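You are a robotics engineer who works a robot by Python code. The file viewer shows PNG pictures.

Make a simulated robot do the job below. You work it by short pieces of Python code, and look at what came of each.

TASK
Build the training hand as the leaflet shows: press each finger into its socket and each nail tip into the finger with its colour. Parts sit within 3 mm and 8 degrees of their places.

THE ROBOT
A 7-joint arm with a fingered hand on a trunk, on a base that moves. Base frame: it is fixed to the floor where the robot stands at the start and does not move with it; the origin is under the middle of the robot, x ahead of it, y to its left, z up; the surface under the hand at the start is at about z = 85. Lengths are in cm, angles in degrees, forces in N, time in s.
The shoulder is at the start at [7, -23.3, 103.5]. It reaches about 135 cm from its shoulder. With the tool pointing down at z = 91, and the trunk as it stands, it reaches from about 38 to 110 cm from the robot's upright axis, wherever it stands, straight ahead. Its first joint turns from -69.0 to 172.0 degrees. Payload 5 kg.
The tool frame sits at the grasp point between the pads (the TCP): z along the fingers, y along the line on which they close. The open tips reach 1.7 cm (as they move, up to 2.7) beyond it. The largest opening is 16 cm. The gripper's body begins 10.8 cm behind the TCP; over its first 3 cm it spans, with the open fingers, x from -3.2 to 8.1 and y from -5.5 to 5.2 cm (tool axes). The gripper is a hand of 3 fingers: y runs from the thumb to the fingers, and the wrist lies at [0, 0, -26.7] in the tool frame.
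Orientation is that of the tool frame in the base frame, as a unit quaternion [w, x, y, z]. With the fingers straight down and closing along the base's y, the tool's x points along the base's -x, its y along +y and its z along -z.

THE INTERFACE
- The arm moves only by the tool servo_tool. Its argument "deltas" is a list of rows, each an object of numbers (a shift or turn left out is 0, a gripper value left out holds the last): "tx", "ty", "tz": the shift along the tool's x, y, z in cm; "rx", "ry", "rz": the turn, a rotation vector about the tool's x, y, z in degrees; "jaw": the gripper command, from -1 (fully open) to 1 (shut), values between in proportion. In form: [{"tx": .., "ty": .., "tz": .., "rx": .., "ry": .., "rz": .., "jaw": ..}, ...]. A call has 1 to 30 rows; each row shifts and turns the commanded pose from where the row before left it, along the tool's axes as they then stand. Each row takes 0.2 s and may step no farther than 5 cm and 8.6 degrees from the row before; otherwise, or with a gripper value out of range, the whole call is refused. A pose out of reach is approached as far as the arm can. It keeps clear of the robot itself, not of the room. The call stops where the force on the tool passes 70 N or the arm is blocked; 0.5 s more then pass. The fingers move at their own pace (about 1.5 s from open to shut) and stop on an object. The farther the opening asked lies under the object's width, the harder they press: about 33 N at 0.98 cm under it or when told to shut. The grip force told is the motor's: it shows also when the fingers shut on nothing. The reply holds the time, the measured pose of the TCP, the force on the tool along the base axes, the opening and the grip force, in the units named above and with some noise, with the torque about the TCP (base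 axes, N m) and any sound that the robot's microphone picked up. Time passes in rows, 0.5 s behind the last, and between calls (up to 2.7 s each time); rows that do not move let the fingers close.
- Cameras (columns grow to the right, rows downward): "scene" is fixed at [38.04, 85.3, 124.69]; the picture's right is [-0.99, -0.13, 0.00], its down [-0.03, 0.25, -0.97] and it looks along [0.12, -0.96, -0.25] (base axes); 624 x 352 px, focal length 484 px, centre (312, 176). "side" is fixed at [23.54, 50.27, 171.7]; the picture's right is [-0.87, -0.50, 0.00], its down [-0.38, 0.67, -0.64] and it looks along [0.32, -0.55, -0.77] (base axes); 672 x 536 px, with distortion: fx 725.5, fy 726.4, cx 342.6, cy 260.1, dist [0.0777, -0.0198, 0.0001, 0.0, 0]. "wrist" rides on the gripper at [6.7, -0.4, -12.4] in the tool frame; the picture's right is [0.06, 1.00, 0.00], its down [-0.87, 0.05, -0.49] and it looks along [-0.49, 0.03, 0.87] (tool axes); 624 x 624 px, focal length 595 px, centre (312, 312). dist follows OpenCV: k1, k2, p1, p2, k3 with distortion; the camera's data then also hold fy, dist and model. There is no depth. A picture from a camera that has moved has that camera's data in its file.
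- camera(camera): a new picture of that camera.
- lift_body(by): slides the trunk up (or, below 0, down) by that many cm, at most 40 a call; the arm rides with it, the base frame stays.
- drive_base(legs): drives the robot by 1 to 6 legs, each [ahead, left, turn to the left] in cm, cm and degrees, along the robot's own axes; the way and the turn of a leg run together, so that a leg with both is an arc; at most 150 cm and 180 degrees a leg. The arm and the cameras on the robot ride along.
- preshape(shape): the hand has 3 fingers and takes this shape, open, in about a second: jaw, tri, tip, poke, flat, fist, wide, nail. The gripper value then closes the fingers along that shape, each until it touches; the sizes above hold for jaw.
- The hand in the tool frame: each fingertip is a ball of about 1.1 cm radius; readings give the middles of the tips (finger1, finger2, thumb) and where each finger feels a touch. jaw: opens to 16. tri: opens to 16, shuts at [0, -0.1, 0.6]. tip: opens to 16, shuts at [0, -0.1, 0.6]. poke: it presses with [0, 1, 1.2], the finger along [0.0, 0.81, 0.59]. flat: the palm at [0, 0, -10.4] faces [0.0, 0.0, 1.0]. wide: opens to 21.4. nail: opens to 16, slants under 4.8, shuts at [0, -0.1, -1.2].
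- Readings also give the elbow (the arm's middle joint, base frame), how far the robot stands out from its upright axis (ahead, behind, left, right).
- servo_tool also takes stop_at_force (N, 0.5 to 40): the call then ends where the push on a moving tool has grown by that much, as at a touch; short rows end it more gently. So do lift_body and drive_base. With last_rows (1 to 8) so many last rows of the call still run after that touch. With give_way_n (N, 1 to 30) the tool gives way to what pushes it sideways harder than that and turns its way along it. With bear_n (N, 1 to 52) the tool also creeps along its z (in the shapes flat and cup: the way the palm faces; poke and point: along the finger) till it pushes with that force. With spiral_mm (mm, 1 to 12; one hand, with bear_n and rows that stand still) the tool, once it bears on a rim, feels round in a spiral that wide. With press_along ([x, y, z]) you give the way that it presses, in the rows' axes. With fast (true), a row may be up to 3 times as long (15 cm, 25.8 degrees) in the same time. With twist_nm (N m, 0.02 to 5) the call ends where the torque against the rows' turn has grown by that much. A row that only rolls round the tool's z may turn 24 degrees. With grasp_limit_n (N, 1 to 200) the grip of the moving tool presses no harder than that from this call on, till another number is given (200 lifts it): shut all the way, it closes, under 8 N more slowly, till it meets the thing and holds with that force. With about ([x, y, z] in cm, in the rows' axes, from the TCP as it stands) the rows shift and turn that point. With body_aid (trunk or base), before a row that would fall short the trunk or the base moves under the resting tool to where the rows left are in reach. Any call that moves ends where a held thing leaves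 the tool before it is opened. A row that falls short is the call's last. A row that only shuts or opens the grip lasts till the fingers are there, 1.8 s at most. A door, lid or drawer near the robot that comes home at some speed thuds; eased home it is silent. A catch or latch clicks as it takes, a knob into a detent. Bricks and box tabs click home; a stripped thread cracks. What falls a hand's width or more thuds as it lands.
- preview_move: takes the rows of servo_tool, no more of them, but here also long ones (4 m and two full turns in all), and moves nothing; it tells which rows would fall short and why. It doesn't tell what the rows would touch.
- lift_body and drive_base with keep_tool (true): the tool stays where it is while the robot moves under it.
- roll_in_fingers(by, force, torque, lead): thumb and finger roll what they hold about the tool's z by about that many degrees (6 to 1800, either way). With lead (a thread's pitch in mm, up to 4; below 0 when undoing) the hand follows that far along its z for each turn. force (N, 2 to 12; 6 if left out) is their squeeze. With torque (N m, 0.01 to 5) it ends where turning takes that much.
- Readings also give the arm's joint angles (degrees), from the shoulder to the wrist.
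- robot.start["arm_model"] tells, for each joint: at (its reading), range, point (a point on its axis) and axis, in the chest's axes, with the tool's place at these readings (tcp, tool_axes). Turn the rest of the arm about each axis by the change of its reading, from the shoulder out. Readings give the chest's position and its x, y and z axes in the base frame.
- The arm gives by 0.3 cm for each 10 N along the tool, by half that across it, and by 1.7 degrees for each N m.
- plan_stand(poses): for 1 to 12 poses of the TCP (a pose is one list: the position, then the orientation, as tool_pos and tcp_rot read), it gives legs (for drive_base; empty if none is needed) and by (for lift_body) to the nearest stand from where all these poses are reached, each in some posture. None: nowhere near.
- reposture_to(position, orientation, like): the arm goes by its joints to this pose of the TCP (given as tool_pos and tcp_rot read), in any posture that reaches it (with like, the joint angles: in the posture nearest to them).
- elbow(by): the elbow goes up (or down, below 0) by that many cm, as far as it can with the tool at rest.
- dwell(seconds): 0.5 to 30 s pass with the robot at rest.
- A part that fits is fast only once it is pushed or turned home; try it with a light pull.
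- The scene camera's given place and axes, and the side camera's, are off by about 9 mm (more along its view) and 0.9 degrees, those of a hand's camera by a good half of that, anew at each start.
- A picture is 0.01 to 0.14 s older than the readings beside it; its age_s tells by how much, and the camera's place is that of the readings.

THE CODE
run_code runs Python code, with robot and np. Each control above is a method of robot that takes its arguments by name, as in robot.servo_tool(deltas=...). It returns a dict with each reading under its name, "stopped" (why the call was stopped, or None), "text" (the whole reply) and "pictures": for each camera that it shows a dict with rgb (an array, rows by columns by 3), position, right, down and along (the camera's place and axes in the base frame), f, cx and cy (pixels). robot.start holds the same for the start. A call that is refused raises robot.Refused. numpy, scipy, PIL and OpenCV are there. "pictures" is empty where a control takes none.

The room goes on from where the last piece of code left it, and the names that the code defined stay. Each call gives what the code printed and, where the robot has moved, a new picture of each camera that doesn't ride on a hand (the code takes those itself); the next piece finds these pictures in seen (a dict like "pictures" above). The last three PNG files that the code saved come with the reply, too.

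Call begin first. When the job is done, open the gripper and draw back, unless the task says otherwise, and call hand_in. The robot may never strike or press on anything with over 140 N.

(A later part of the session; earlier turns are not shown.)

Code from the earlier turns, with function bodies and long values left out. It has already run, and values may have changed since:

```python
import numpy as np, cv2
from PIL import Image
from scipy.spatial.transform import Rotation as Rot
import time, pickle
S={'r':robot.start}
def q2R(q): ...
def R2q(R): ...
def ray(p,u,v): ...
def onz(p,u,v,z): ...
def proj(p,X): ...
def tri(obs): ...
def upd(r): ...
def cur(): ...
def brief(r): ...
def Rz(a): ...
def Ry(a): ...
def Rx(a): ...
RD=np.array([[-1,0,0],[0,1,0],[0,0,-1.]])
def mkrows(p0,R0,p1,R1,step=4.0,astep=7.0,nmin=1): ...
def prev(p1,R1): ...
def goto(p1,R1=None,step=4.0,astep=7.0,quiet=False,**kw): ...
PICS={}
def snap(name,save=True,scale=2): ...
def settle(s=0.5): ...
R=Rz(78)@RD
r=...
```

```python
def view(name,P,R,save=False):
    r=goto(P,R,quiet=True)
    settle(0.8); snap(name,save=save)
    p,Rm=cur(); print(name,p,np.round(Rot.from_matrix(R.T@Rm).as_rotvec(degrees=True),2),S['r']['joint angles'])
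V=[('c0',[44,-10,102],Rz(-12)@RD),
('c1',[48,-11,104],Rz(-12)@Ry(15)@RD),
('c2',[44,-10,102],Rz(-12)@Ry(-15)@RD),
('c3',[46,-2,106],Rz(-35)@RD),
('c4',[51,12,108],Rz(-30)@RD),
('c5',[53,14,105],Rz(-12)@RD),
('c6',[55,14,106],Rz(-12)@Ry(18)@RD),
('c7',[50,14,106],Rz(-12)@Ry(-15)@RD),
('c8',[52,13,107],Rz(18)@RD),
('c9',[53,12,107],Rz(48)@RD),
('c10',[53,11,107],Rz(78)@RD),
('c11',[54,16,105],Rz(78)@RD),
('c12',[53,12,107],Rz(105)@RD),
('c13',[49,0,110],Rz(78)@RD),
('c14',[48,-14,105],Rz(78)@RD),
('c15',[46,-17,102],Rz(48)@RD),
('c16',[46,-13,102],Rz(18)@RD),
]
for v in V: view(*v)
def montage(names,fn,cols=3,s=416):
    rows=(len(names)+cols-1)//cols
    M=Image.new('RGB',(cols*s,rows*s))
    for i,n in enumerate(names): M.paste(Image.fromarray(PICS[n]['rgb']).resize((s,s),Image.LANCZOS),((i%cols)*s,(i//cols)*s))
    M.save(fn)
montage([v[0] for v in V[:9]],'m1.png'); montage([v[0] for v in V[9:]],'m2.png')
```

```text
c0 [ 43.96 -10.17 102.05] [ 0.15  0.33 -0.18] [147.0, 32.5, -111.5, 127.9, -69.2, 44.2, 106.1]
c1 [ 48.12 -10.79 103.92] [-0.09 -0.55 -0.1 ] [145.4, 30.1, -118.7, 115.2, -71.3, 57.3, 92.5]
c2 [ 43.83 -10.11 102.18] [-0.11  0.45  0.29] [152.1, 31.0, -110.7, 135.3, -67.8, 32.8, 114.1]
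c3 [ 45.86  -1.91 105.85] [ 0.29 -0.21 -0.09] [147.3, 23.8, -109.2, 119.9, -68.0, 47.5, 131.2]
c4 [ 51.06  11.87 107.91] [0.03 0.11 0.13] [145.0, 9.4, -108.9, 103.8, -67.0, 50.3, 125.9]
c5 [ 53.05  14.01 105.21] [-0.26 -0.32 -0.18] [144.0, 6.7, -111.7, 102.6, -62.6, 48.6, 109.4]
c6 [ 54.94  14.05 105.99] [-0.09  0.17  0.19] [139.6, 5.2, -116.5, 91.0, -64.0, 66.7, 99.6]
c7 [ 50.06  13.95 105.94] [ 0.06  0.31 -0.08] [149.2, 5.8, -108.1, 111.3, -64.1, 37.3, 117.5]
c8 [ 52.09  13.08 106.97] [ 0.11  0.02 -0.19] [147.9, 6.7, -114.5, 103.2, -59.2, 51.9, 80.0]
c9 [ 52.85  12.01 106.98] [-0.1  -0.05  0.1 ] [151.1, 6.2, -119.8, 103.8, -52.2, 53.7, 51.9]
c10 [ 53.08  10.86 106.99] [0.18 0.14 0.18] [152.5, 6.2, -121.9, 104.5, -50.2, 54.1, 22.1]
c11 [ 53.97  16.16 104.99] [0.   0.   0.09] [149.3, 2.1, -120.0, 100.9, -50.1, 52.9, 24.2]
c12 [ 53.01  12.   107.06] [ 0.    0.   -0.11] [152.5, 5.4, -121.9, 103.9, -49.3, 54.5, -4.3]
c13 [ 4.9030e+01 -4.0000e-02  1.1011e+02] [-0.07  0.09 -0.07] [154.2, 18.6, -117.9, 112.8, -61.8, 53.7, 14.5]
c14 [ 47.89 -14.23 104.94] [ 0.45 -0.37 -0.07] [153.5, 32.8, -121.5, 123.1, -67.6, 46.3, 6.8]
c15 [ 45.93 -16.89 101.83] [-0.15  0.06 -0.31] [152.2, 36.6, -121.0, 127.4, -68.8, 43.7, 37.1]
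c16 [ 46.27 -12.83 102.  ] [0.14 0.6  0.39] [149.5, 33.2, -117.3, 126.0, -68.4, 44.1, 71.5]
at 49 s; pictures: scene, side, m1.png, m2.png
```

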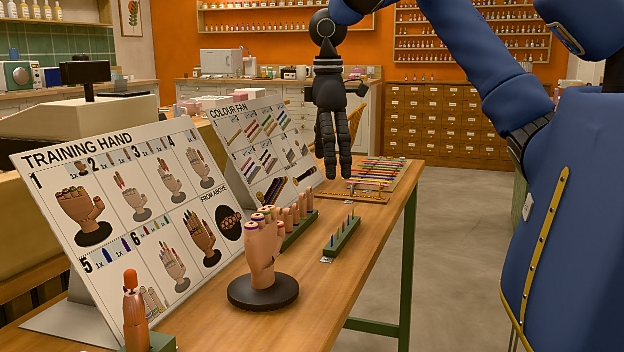

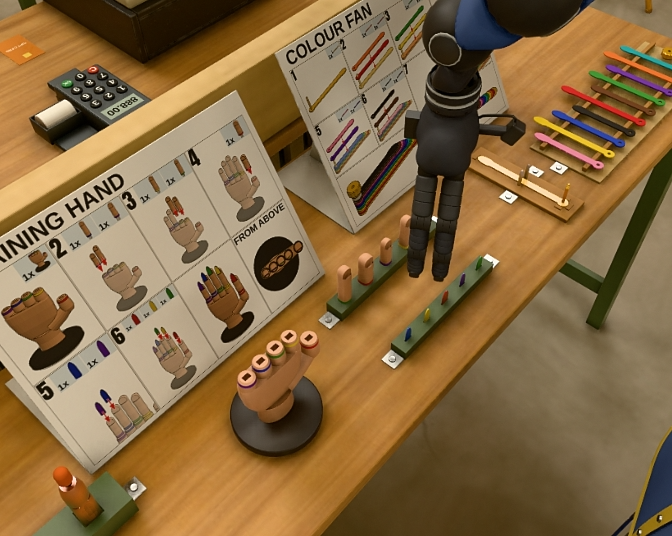

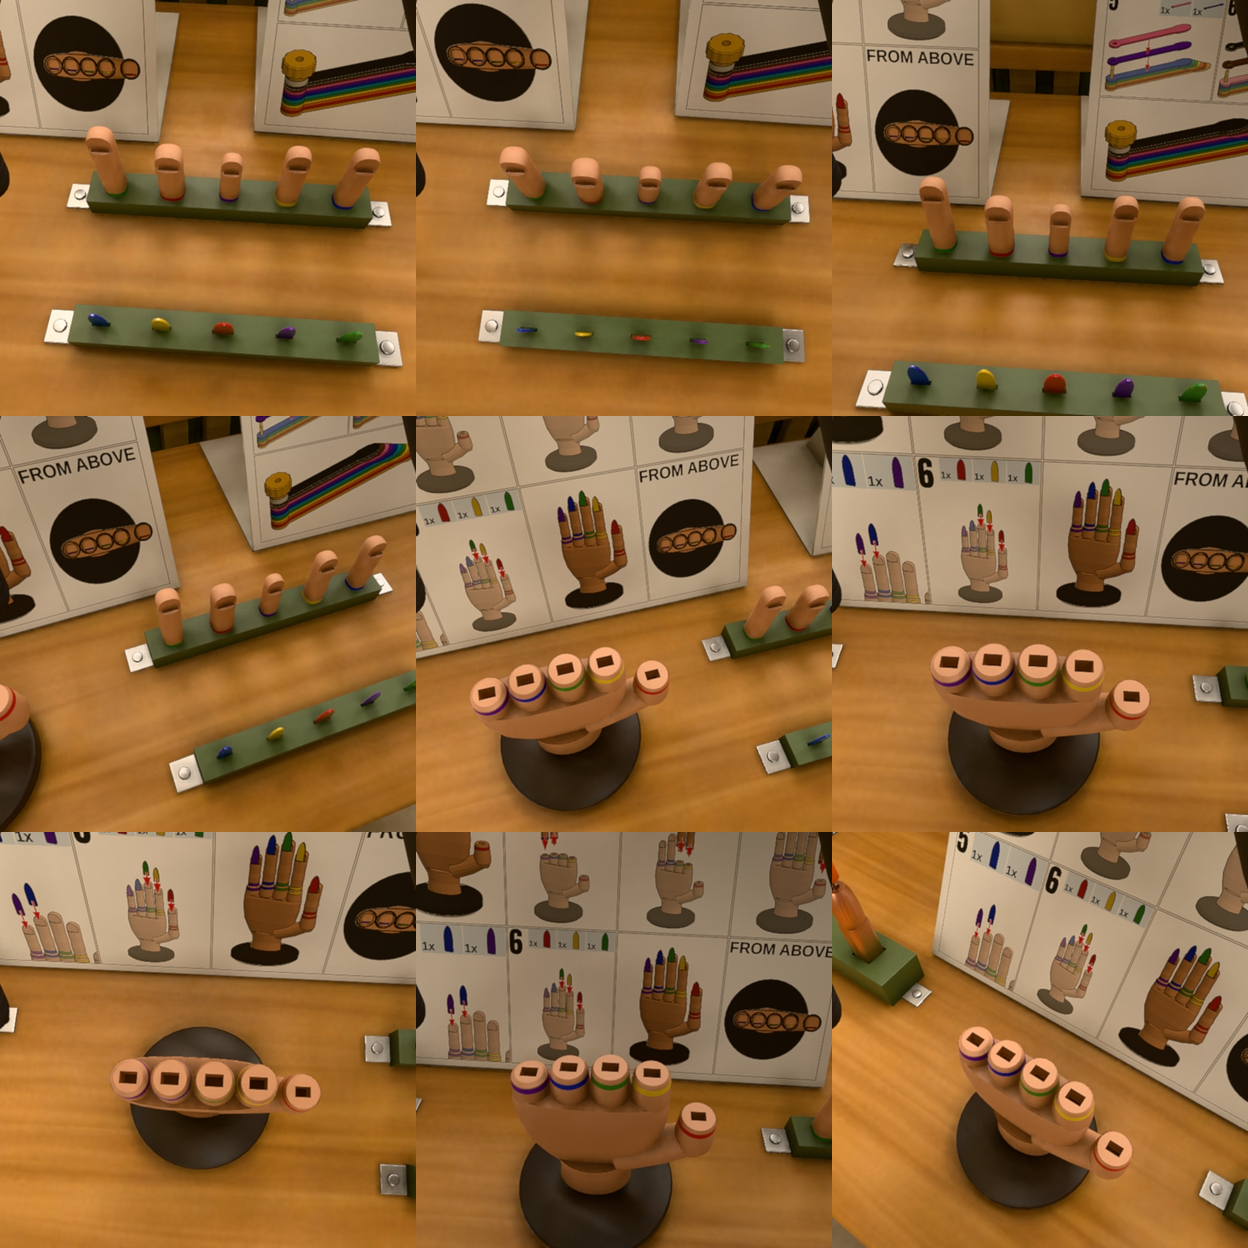

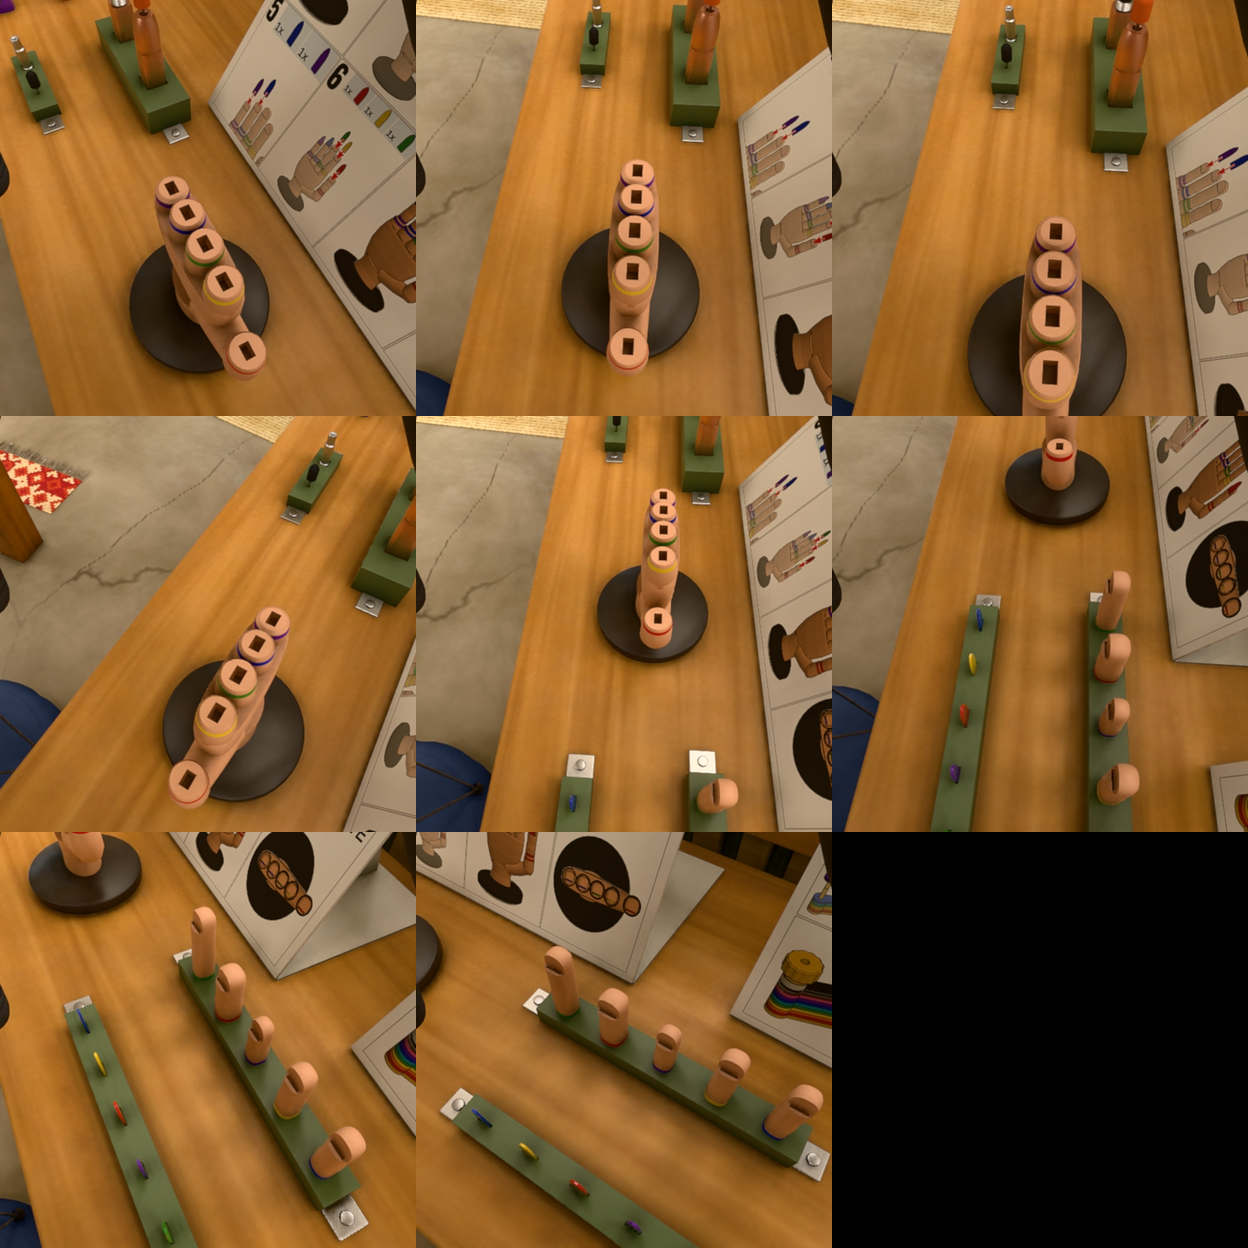

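```python
from scipy.optimize import least_squares
names=['a0','a1','a2','a3']+[v[0] for v in V]
sift=cv2.SIFT_create(contrastThreshold=0.02)
F={}
for n in names:
    g=cv2.cvtColor(PICS[n]['rgb'],cv2.COLOR_RGB2GRAY)
    k,d=sift.detectAndCompute(g,None)
    F[n]=(np.array([x.pt for x in k])+0.25,d)   # cv2 sift has +0.25 bias; continuous coords = idx+0.5
def camR(p): 
    M=np.stack([p['right'],p['down'],p['along']],1); U,_,Vt=np.linalg.svd(M); return U@Vt
bf=cv2.BFMatcher()
parent={}
def find(a):
    while parent.setdefault(a,a)!=a: a=parent[a]
    return a
for i,a in enumerate(names):
    for b in names[i+1:]:
        m=bf.knnMatch(F[a][1],F[b][1],k=2)
        good=[x for x,y in m if x.distance<0.7*y.distance]
        for x in good:
            X,e=tri([(PICS[a],*F[a][0][x.queryIdx]),(PICS[b],*F[b][0][x.trainIdx])])
            if max(e)<0.5 and 80<X[2]<115 and 30<X[0]<90:
                parent[find((a,x.queryIdx))]=find((b,x.trainIdx))
from collections import defaultdict
T=defaultdict(list)
for k in list(parent): T[find(k)].append(k)
tracks=[[(n,*F[n][0][i]) for n,i in t] for t in T.values() if len(t)>=3 and len(set(n for n,i in t))==len(t)]
print(len(tracks),np.bincount([len(t) for t in tracks]))
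# socket centroids
def dark_centroid(p,uv,rad=22):
    u,v=int(uv[0]),int(uv[1])
    if u<rad or v<rad or u>623-rad or v>623-rad: return None
    im=p['rgb'][v-rad:v+rad,u-rad:u+rad].astype(np.float32)[...,0]
    k=6
    im=cv2.resize(im,None,fx=k,fy=k,interpolation=cv2.INTER_CUBIC)
    thr=(np.percentile(im,90)+np.percentile(im,5))/2
    nl,lab,st,ce=cv2.connectedComponentsWithStats((im<thr).astype(np.uint8))
    best=None
    for j in range(1,nl):
        x,y,w,h,a=st[j]
        if x==0 or y==0 or x+w==im.shape[1] or y+h==im.shape[0] or a<60*k*k: continue
        if best is None or a>st[best][4]: best=j
    if best is None: return None
    return (ce[best]+0.5)/k+[u-rad,v-rad]
s0={'purple':((382,693),(402,1101)),'blue':((493,686),(496,1096)),'green':((608,688),(593,1099)),'yellow':((725,703),(690,1110)),'red':((851,786),(804,1186))}
SK={c:tri([(PICS['a1'],*(np.array(a)/2)),(PICS['a0'],*(np.array(b)/2))])[0] for c,(a,b) in s0.items()}
print(SK)
```

```text
946 [  0   0   0 345 207 122  95  84  39  29   9   7   6   2   1]
{'purple': array([ 54.19812104,  18.1138426 , 101.33121218]), 'blue': array([ 54.13437544,  16.10163488, 101.12967208]), 'green': array([55.85298351, 13.75228434, 96.74850818]), 'yellow': array([57.73640582, 10.40718208, 90.99872603]), 'red': array([54.94944705,  7.52735546, 90.98955118])}
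at 49 s; pictures: none, as the robot has not moved
```

```python
cols=['purple','blue','green','yellow','red']
A=[(117,247),(160,245),(206,246),(251,251),(299,281)]; B=[(221,172),(220,196),(218,230),(216,272),(212,346)]
SK={c:tri([(PICS['c5'],*(np.array(a)*1.5)),(PICS['c10'],*(np.array(b)*1.5))])[0] for c,a,b in zip(cols,A,B)}
print(SK)
stracks=[]
for c in cols:
    t=[]
    for n in ['a0','a1','c4','c5','c6','c7','c8','c9','c10','c11','c12','c13']:
        uv=proj(PICS[n],SK[c]); d=dark_centroid(PICS[n],uv,26)
        if d is not None and np.linalg.norm(d-uv)<14: t.append((n,*d))
    stracks.append(t); print(c,len(t))
alltr=stracks+tracks
idx={n:i for i,n in enumerate(names)}
CR=np.array([camR(PICS[n]) for n in names]); CP=np.array([PICS[n]['position'] for n in names])
def build(alltr):
    oi=np.array([idx[o[0]] for t in alltr for o in t]); pi=np.array([j for j,t in enumerate(alltr) for o in t]); uv=np.array([o[1:] for t in alltr for o in t])
    return oi,pi,uv
def resid(x,oi,pi,uv,npts,ret=False,perview=None):
    dR=Rot.from_rotvec(x[:3],degrees=True).as_matrix(); R=CR@dR; P=CP+CR@x[3:6]
    if perview is not None:
        R=R@Rot.from_rotvec(perview[:,:3],degrees=True).as_matrix(); P=P+perview[:,3:]
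    f=594.7*(1+x[6]/100)
    xy=(uv-312)/f; r2=(xy**2).sum(1,keepdims=True); xy=xy*(1-x[7]/100*r2)
    d=np.einsum('nij,nj->ni',R[oi],np.c_[xy,np.ones(len(xy))]); d/=np.linalg.norm(d,axis=1,keepdims=True)
    M=np.eye(3)-d[:,:,None]*d[:,None,:]
    A=np.zeros((npts,3,3));b=np.zeros((npts,3)); np.add.at(A,pi,M); np.add.at(b,pi,np.einsum('nij,nj->ni',M,P[oi]))
    X=np.linalg.solve(A+1e-9*np.eye(3),b[...,None])[...,0]
    Xc=np.einsum('nji,nj->ni',R[oi],X[pi]-P[oi]); e=(Xc[:,:2]/Xc[:,2:]-xy)*f
    return (e,X) if ret else e
x=np.zeros(8)
cu=alltr
for it,th in enumerate([4,2,1.5,1.5]):
    oi,pi,uv=build(cu); w=np.where(pi<5,3,1)[:,None]
    s=least_squares(lambda x:(resid(x,oi,pi,uv,len(cu))*w).ravel(),x,loss='soft_l1',f_scale=0.7); x=s.x
    e,X=resid(x,oi,pi,uv,len(cu),True); en=np.linalg.norm(e,axis=1)
    print(np.round(x,3),np.median(en),len(cu))
    cu=[t for j,t in enumerate(cu) if j<5 or en[pi==j].max()<th]
print(np.round(X[:5],3))
for n in names: print(n,(oi==idx[n]).sum(),np.round(e[oi==idx[n]].mean(0),2),np.round(e[(oi==idx[n])&(pi<5)].mean(0),2) if ((oi==idx[n])&(pi<5)).any() else '')
```

```text
{'purple': array([55.04528704, 18.26963939, 99.12511126]), 'blue': array([54.56607104, 16.09172246, 99.82533033]), 'green': array([54.09937277, 13.87202906, 99.98264778]), 'yellow': array([53.67615162, 11.66920809, 99.53704811]), 'red': array([53.03945145,  8.62639416, 95.69389683])}
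purple 12
blue 12
green 12
yellow 12
red 10
[ 0.26   0.438  0.099 -0.014  0.346 -2.067  4.345  6.821] 1.589230621260565 951
[ 0.377  0.32   0.04   0.076  0.19  -0.365  0.459 -0.238] 1.0875098345536833 775
[ 0.358  0.285  0.019  0.098  0.182 -0.254  0.267 -0.581] 0.8994353854453333 445
[ 0.337  0.245  0.001  0.116  0.177 -0.269  0.424 -0.809] 0.7609221286175505 246
[[55.251 18.225 98.889]
 [54.775 15.973 99.481]
 [54.298 13.717 99.672]
 [53.82  11.462 99.369]
 [53.165  8.371 95.465]]
a0 63 [-0.21 -0.01] [-0.17  0.18]
a1 51 [1.16 0.17] [2.46 0.12]
a2 11 [ 0.73 -0.04] 
a3 24 [-0.41 -0.53] 
c0 19 [0.43 0.47] 
c1 19 [ 0.28 -0.21] 
c2 10 [-0.29  0.69] 
c3 17 [-0.37 -0.73] 
c4 89 [0.29 0.4 ] [0.07 0.62]
c5 104 [-0.2   0.28] [0.03 0.16]
c6 57 [-0.86 -0.12] [-1.98 -1.31]
c7 69 [ 0.09 -0.46] [ 0.32 -0.3 ]
c8 85 [-0.15 -0.2 ] [-0.37  0.31]
c9 82 [-0.04 -0.61] [-1.1  -1.09]
c10 56 [0.18 0.7 ] [1.29 1.72]
c11 48 [0.24 0.97] [0.61 1.75]
c12 19 [-0.03 -1.47] [-0.24 -2.78]
c13 35 [-0.17 -0.06] [0.03 0.16]
c14 21 [-0.46  0.38] 
c15 20 [0.06 0.52] 
c16 35 [-0.28 -0.52]
at 49 s; pictures: none, as the robot has not moved
```

```python
from scipy.sparse import lil_matrix
def fullBA(cu,x0,sig_r=0.1,sig_p=0.05,nst=5):
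    oi,pi,uv=build(cu); w=np.where(pi<nst,2,1)[:,None]/0.4; nv=len(CR)
    def fun(z):
        x=np.r_[z[:6],0,0]; pv=z[6:].reshape(nv,6)
        e=resid(x,oi,pi,uv,len(cu),perview=pv)*w
        n=np.linalg.norm(e,axis=1,keepdims=True); e=e/np.sqrt(np.maximum(1,n/1.5))
        return np.r_[e.ravel(),(pv[:,:3]/sig_r).ravel(),(pv[:,3:]/sig_p).ravel()]
    s=least_squares(fun,x0,max_nfev=15)
    z=s.x; e,X=resid(np.r_[z[:6],0,0],oi,pi,uv,len(cu),True,z[6:].reshape(nv,6))
    return z,e,X,oi,pi,s
z=np.r_[x[:6],np.zeros(6*len(names))]
cu=alltr
oi,pi,uv=build(cu); e=resid(np.r_[x[:6],0,0],oi,pi,uv,len(cu)); en=np.linalg.norm(e,axis=1)
cu=[t for j,t in enumerate(cu) if j<5 or en[pi==j].max()<5]
t0=time.time()
for th in [1.5,1.0,1.0]:
    z,e,X,oi,pi,s=fullBA(cu,z); en=np.linalg.norm(e,axis=1)
    print(np.round(z[:6],3),np.median(en),np.median(en[pi<5]),len(cu),time.time()-t0)
    cu=[t for j,t in enumerate(cu) if j<5 or en[pi==j].max()<th]
print(np.round(np.sqrt(np.diag(np.linalg.inv(s.jac.T@s.jac)))[:6],3))
print(np.round(X[:5],3))
for n,v in zip(names,z[6:].reshape(-1,6)): print(n,np.round(v,3))
```

```text
[ 0.194  0.301  0.054  0.086  0.029 -0.243] 0.2680341859304921 0.060705263490604615 833 5.263786315917969
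[ 0.194  0.285  0.045  0.09   0.031 -0.242] 0.22333696001110237 0.05236266878109151 697 8.271652460098267
[ 0.198  0.292  0.062  0.091  0.038 -0.235] 0.20485324477522973 0.046307373462191534 619 10.361480236053467
[0.037 0.045 0.06  0.02  0.046 0.08 ]
[[55.262 18.225 99.03 ]
 [54.783 15.978 99.627]
 [54.303 13.729 99.824]
 [53.821 11.482 99.526]
 [53.159  8.405 95.629]]
a0 [-0.015 -0.049 -0.027  0.009 -0.018  0.043]
a1 [ 0.058  0.043  0.046 -0.006 -0.076 -0.097]
a2 [ 0.047  0.052  0.102 -0.007 -0.08  -0.01 ]
a3 [ 0.015  0.044 -0.086  0.026  0.049  0.058]
c0 [-0.029  0.034 -0.09   0.014 -0.004 -0.018]
c1 [ 0.017  0.035 -0.01   0.016  0.009 -0.014]
c2 [-0.053 -0.003 -0.027  0.01   0.044 -0.113]
c3 [ 0.061 -0.08   0.016  0.035 -0.016  0.02 ]
c4 [-0.085  0.027  0.037  0.004  0.024 -0.016]
c5 [-0.028 -0.062 -0.078 -0.004 -0.016 -0.038]
c6 [-0.046 -0.023 -0.097  0.004  0.07   0.07 ]
c7 [ 0.028  0.006 -0.036 -0.032 -0.001  0.065]
c8 [ 0.033 -0.029 -0.021 -0.052 -0.015  0.039]
c9 [ 0.009  0.047  0.092 -0.037  0.036  0.068]
c10 [ 0.023  0.024  0.016  0.046 -0.056 -0.079]
c11 [-0.023  0.035  0.012  0.019 -0.074 -0.023]
c12 [ 0.039 -0.051  0.012  0.011  0.076  0.046]
c13 [-0.06   0.004  0.016  0.019  0.1   -0.014]
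c14 [-0.026 -0.015  0.085 -0.059 -0.029  0.045]
c15 [-0.028  0.025  0.036 -0.036 -0.003 -0.001]
c16 [ 0.064 -0.065  0.004  0.02  -0.019 -0.029]
at 49 s; pictures: none, as the robot has not moved
```

```python
HE=z[:6].copy(); SK={c:X[i].copy() for i,c in enumerate(cols)}
PV={n:v for n,v in zip(names,z[6:].reshape(-1,6))}
BAX=X.copy()
def cam(n):
    p=PICS[n]; R0=camR(p); R=R0@Rot.from_rotvec(HE[:3],degrees=True).as_matrix(); P=p['position']+R0@HE[3:6]
    if n in PV: R=R@Rot.from_rotvec(PV[n][:3],degrees=True).as_matrix(); P=P+PV[n][3:]
    return dict(rgb=p['rgb'],position=P,right=R[:,0],down=R[:,1],along=R[:,2],f=594.7,cx=312.,cy=312.)
from PIL import ImageDraw
def crop(n,box,k=6,fn=None,pts=None,lines=None,grid=10,gamma=1.0):
    p=cam(n) if isinstance(n,str) else n
    x0,y0,x1,y1=[int(b) for b in box]
    rgb=p['rgb'] if gamma==1 else (255*(p['rgb']/255.)**gamma).astype(np.uint8)
    im=Image.fromarray(rgb).crop((x0,y0,x1,y1)).resize(((x1-x0)*k,(y1-y0)*k),Image.BICUBIC)
    d=ImageDraw.Draw(im)
    if grid:
        for u in range((x0//grid+1)*grid,x1,grid): d.line([((u-x0)*k,0),((u-x0)*k,8)],fill='cyan'); d.text(((u-x0)*k+2,8),str(u),fill='cyan')
        for v in range((y0//grid+1)*grid,y1,grid): d.line([(0,(v-y0)*k),(8,(v-y0)*k)],fill='cyan'); d.text((10,(v-y0)*k-5),str(v),fill='cyan')
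    if pts is not None:
        for u,v in np.atleast_2d(proj(p,np.array(pts))):
            a,b=(u-x0)*k,(v-y0)*k; d.line([(a-5,b),(a+5,b)],fill='lime'); d.line([(a,b-5),(a,b+5)],fill='lime')
    if lines is not None:
        for L in lines:
            q=(proj(p,np.array(L))-[x0,y0])*k; d.line([tuple(a) for a in q],fill='cyan')
    if fn: im.save(fn)
    return im
def tile(ims,fn,cols=None):
    cols=cols or len(ims); w=max(i.width for i in ims);h=max(i.height for i in ims); rows=(len(ims)+cols-1)//cols
    M=Image.new('RGB',(w*cols,h*rows))
    for i,m in enumerate(ims): M.paste(m,((i%cols)*w,(i//cols)*h))
    M.save(fn)
# rectified ortho view on a horizontal plane, in the row frame
YAW=-12.05
N=Rz(YAW)@[1,0,0]; L=Rz(YAW)@[0,1,0]; Z=np.array([0,0,1.])
def W(n,l,z): return n*N+l*L+z*Z
def nl(P): P=np.array(P); return np.array([P@N,P@L,P[2]])
print({c:np.round(nl(SK[c]),3) for c in cols})
# rack corners (a3 2x px)
def T2(*obs): 
    X,e=tri([(cam(n),u,v) for n,u,v in obs]); return np.round(nl(X),3),e
Image.fromarray(PICS['c1']['rgb']).resize((1248,1248),Image.LANCZOS).save('c1.png')
Image.fromarray(PICS['c16']['rgb']).resize((1248,1248),Image.LANCZOS).save('c16.png')
Image.fromarray(PICS['c14']['rgb']).resize((1248,1248),Image.LANCZOS).save('c14.png')
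```

```text
{'purple': array([50.24, 29.36, 99.03]), 'blue': array([50.24 , 27.063, 99.627]), 'green': array([50.24 , 24.763, 99.824]), 'yellow': array([50.238, 22.465, 99.526]), 'red': array([50.233, 19.317, 95.629])}
at 49 s; pictures: c1.png, c16.png, c14.png
```

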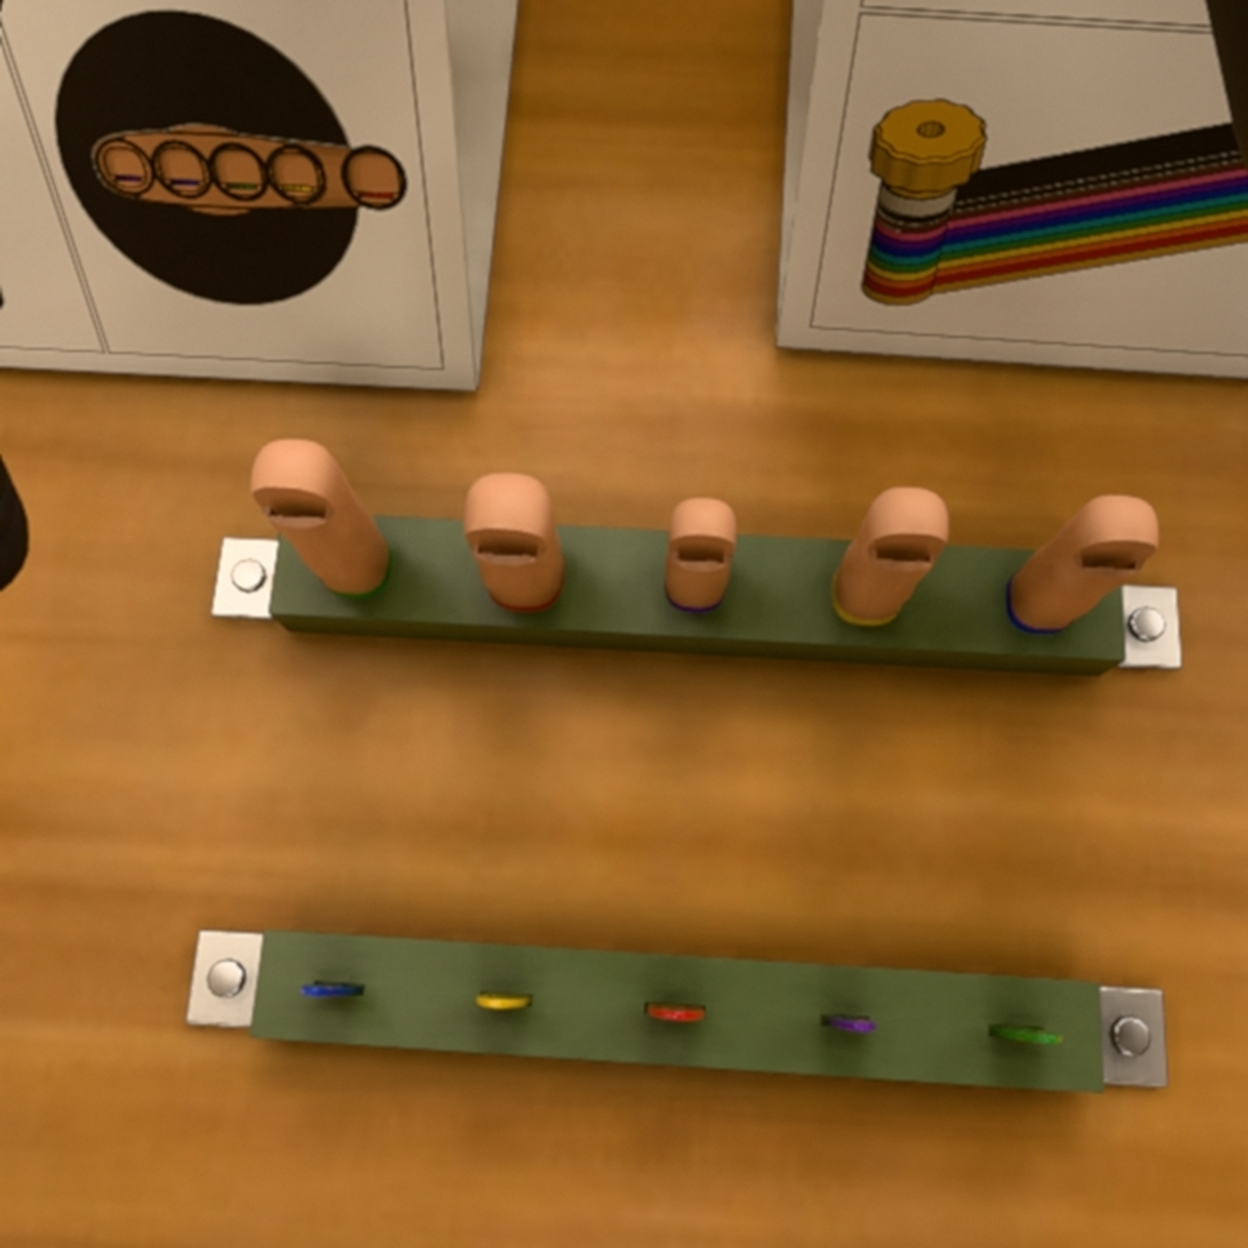

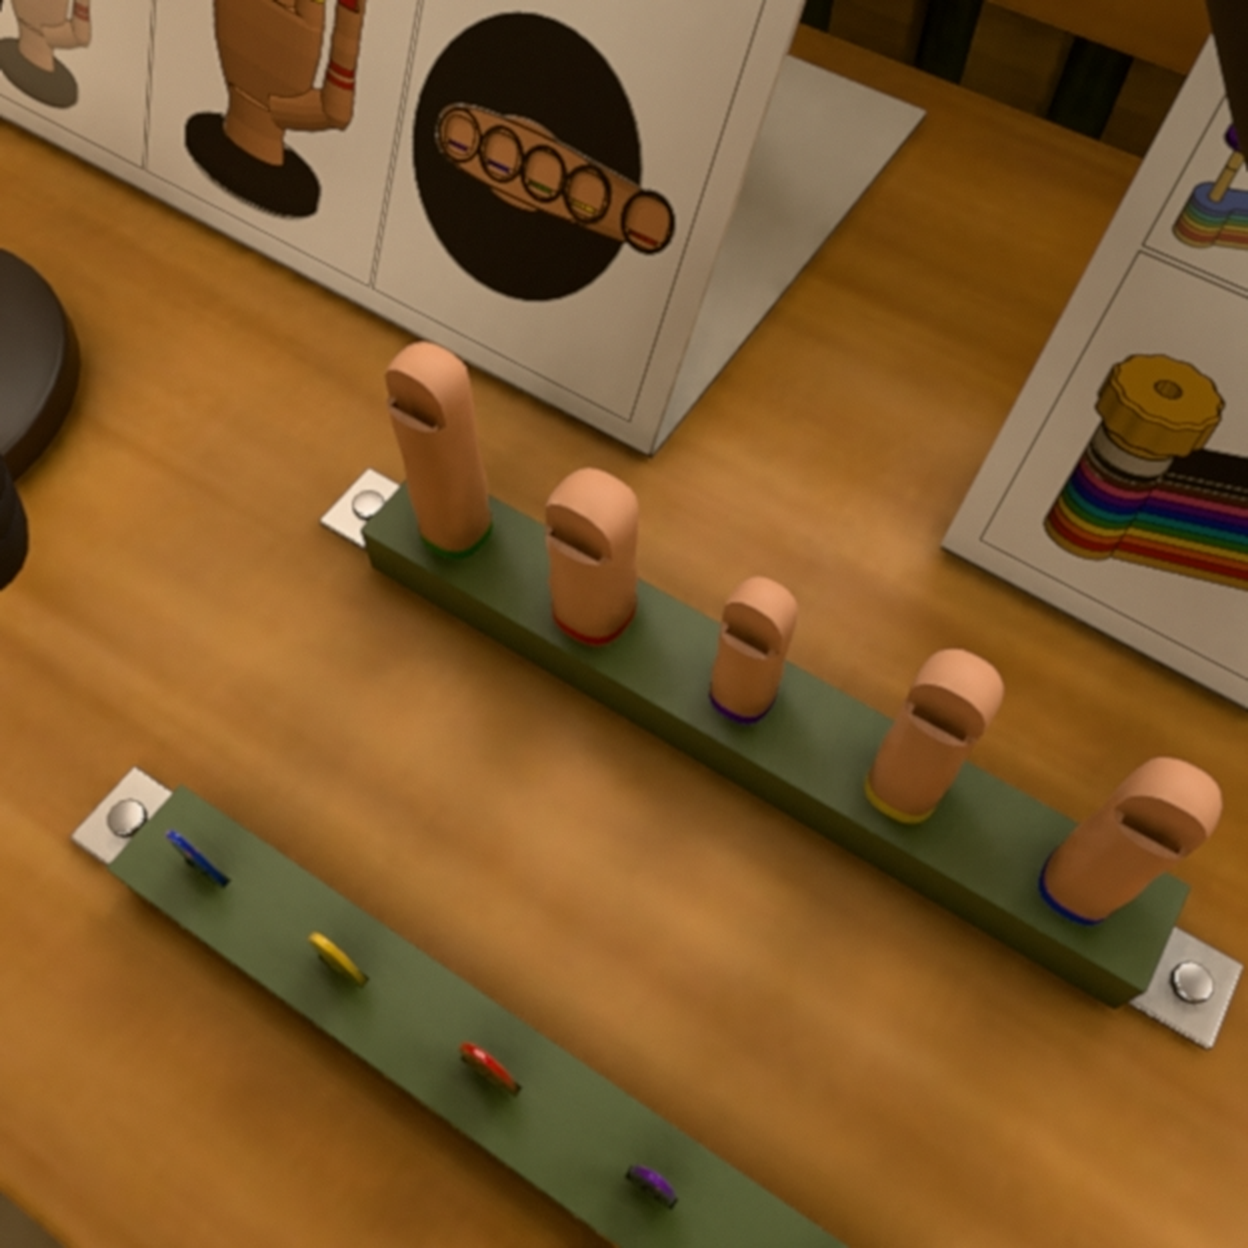

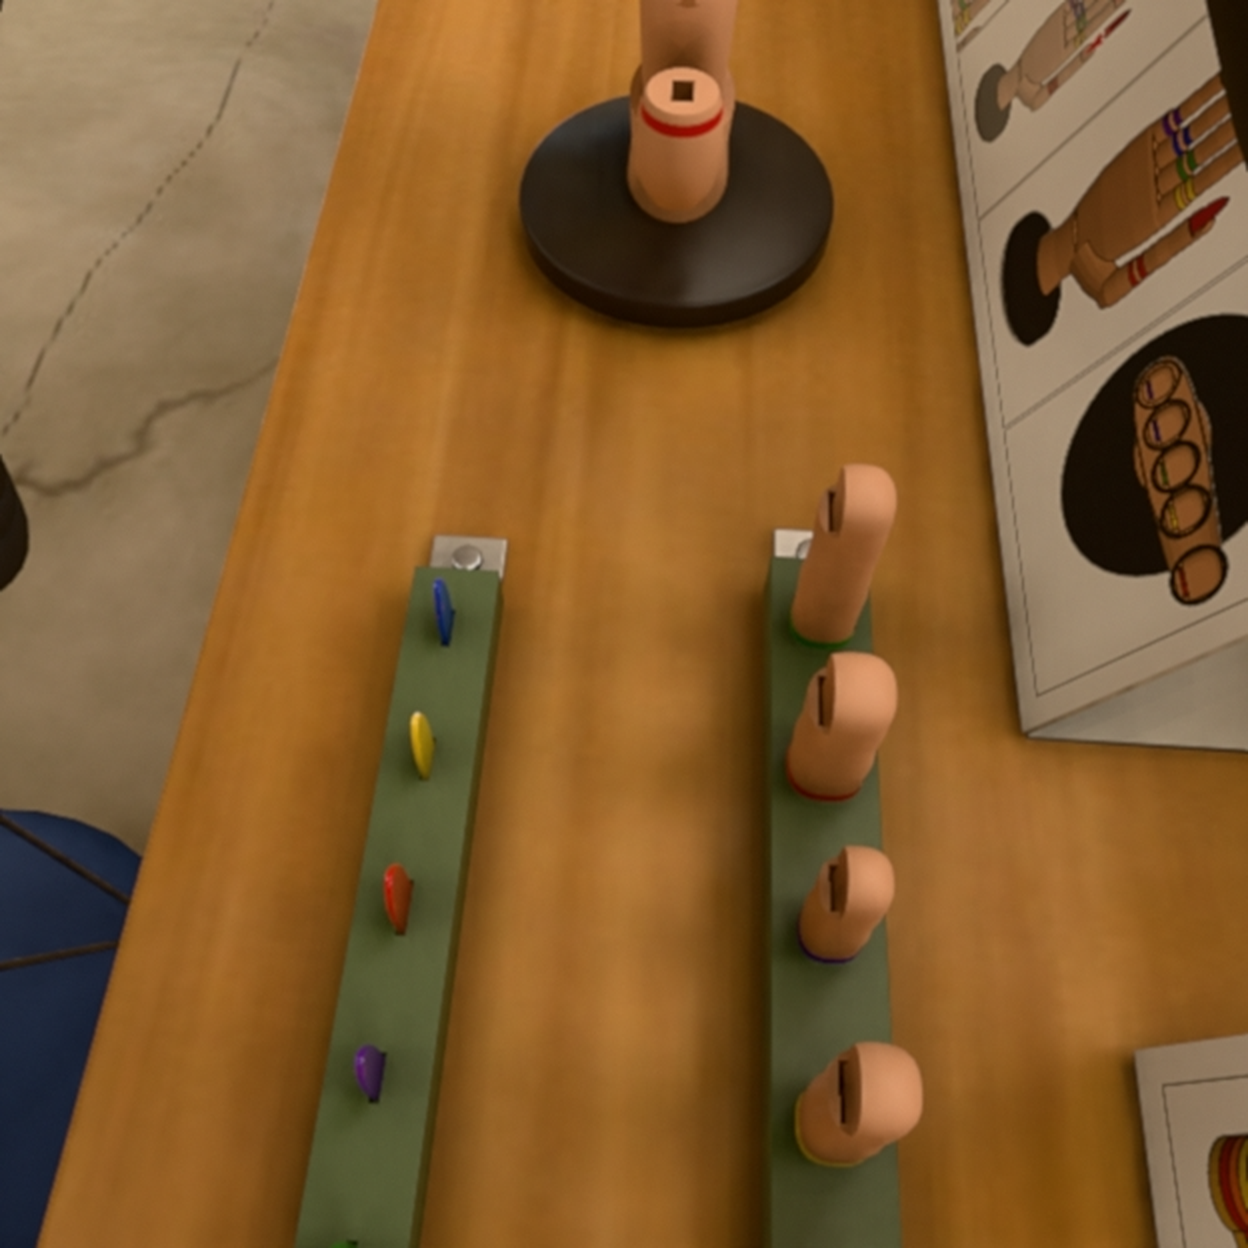

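```python
def T2(*obs): 
    X,e=tri([(cam(n),u/2,v/2) for n,u,v in obs]); return np.round(nl(X),3),e
print('fFL',T2(('c1',271,613),('a3',262,484),('c16',363,532)))
print('fFR',T2(('c1',1122,661),('a3',1117,527),('c16',1144,993)))
print('fBR',T2(('a3',1104,438),('c16',1188,888)))
print('nFL',T2(('c1',251,1036),('a3',201,878),('c16',109,868),('c14',416,567)))
print('nBL',T2(('c1',264,931),('a3',225,772),('c16',181,787),('c14',499,572)))
print('nFR',T2(('c1',1103,1092),('a3',1139,937)))
print('nBR',T2(('c1',1101,983),('a3',1124,826)))
print('leaf BR',T2(('c1',476,389),('c16',651,455),('c14',1028,736)))
print('leaf2 BL',T2(('c1',778,346),('c16',943,548),('c14',1137,1052)))
def ortho(n,origin,U,Vv,w,h,res=0.02,gamma=1):
    # origin = centre; U right, Vv down
    p=cam(n) if isinstance(n,str) else n
    us=(np.arange(int(w/res))+0.5)*res-w/2; vs=(np.arange(int(h/res))+0.5)*res-h/2
    G=origin+us[None,:,None]*U+vs[:,None,None]*Vv
    q=proj(p,G.reshape(-1,3)).reshape(len(vs),len(us),2).astype(np.float32)-0.5
    im=cv2.remap(p['rgb'],q[...,0],q[...,1],cv2.INTER_CUBIC)
    if gamma!=1: im=(255*(im/255.)**gamma).astype(np.uint8)
    return im
def gridim(im,w,h,res,step=0.5,lab=(0,0),sg=(1,1),full=False):
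    I=Image.fromarray(im); d=ImageDraw.Draw(I)
    for a in np.arange(np.ceil((lab[0]-w/2)/step)*step,lab[0]+w/2,step):
        x=((a-lab[0])*sg[0]+w/2)/res; d.line([(x,0),(x,I.height if full else 8)],fill='cyan'); d.text((x+2,8),'%.1f'%a,fill='cyan')
    for a in np.arange(np.ceil((lab[1]-h/2)/step)*step,lab[1]+h/2,step):
        y=((a-lab[1])*sg[1]+h/2)/res; d.line([(0,y),(I.width if full else 8,y)],fill='cyan'); d.text((10,y-5),'%.1f'%a,fill='cyan')
    return I
def top(n,c,w=3,h=3,res=0.01,step=0.5,full=False,gamma=1):
    # c=(n,l,z); image: right=-L, down=-N
    return gridim(ortho(n,W(*c),-L,-N,w,h,res,gamma),w,h,res,step,(c[1],c[0]),(-1,-1),full)
def front(n,c,w=3,h=3,res=0.01,step=0.5,full=False,gamma=1):
    return gridim(ortho(n,W(*c),-L,-Z,w,h,res,gamma),w,h,res,step,(c[1],c[2]),(-1,-1),full)
def sidev(n,c,w=3,h=3,res=0.01,step=0.5,full=False,gamma=1):
    return gridim(ortho(n,W(*c),N,-Z,w,h,res,gamma),w,h,res,step,(c[0],c[2]),(1,-1),full)
```

```text
fFL (array([53.805,  9.328, 86.877]), [0.026, 0.05, 0.026])
fFR (array([ 53.738, -13.469,  86.975]), [0.058, 0.03, 0.033])
fBR (array([ 56.447, -13.403,  87.321]), [0.003, 0.003])
nFL (array([42.973,  8.372, 86.798]), [0.017, 0.042, 0.025, 0.038])
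nBL (array([45.495,  8.392, 86.792]), [0.019, 0.012, 0.035, 0.013])
nFR (array([ 42.965, -12.552,  86.672]), [0.013, 0.013])
nBR (array([ 45.514, -12.578,  86.745]), [0.001, 0.001])
leaf BR (array([61.573,  4.722, 85.187]), [0.027, 0.017, 0.012])
leaf2 BL (array([63.333, -4.258, 85.386]), [0.005, 0.051, 0.054])
at 49 s; pictures: none, as the robot has not moved
```

```python
RF=Rz(YAW)@RD
RG=Rz(YAW+90)@RD
def tilt(a): return Rz(YAW)@Ry(a)@RD
prev(W(49,-2,97),tilt(-28))
view('d0',W(49,-2,100),tilt(-10))
view('d1',W(49,-2,96),tilt(-28),True)
view('d2',W(43,-2,94),tilt(-12),True)
view('d3',W(50,-2,101),tilt(0))
view('d4',W(55.5,-2,100),tilt(24),True)
```

```text
every row is in reach
fingertips at the last pose, as now bent (base frame): [[48.3, -3.2, 95.8], [50.9, -3.8, 97.2], [45.8, -21.3, 96.6]]
d0 [ 47.52 -12.13 100.08] [-0.55 -0.56 -0.12] [149.0, 32.9, -115.2, 131.5, -67.7, 32.1, 107.0]
d1 [ 47.46 -12.36  95.9 ] [ 0.05  0.06 -0.11] [149.1, 28.1, -114.8, 142.8, -68.5, 12.1, 120.6]
d2 [ 41.73 -10.92  94.02] [0.36 0.07 0.03] [146.8, 30.8, -112.7, 141.5, -64.3, 26.2, 119.9]
d3 [ 48.43 -12.44 100.92] [0.14 0.22 0.12] [147.5, 32.4, -117.9, 124.1, -68.2, 42.3, 99.9]
d4 [ 53.96 -13.43 100.21] [-0.35 -0.05 -0.15] [140.4, 26.7, -127.2, 105.0, -73.9, 63.0, 78.7]
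at 58 s; pictures: scene, side, d1.png, d2.png, d4.png
```

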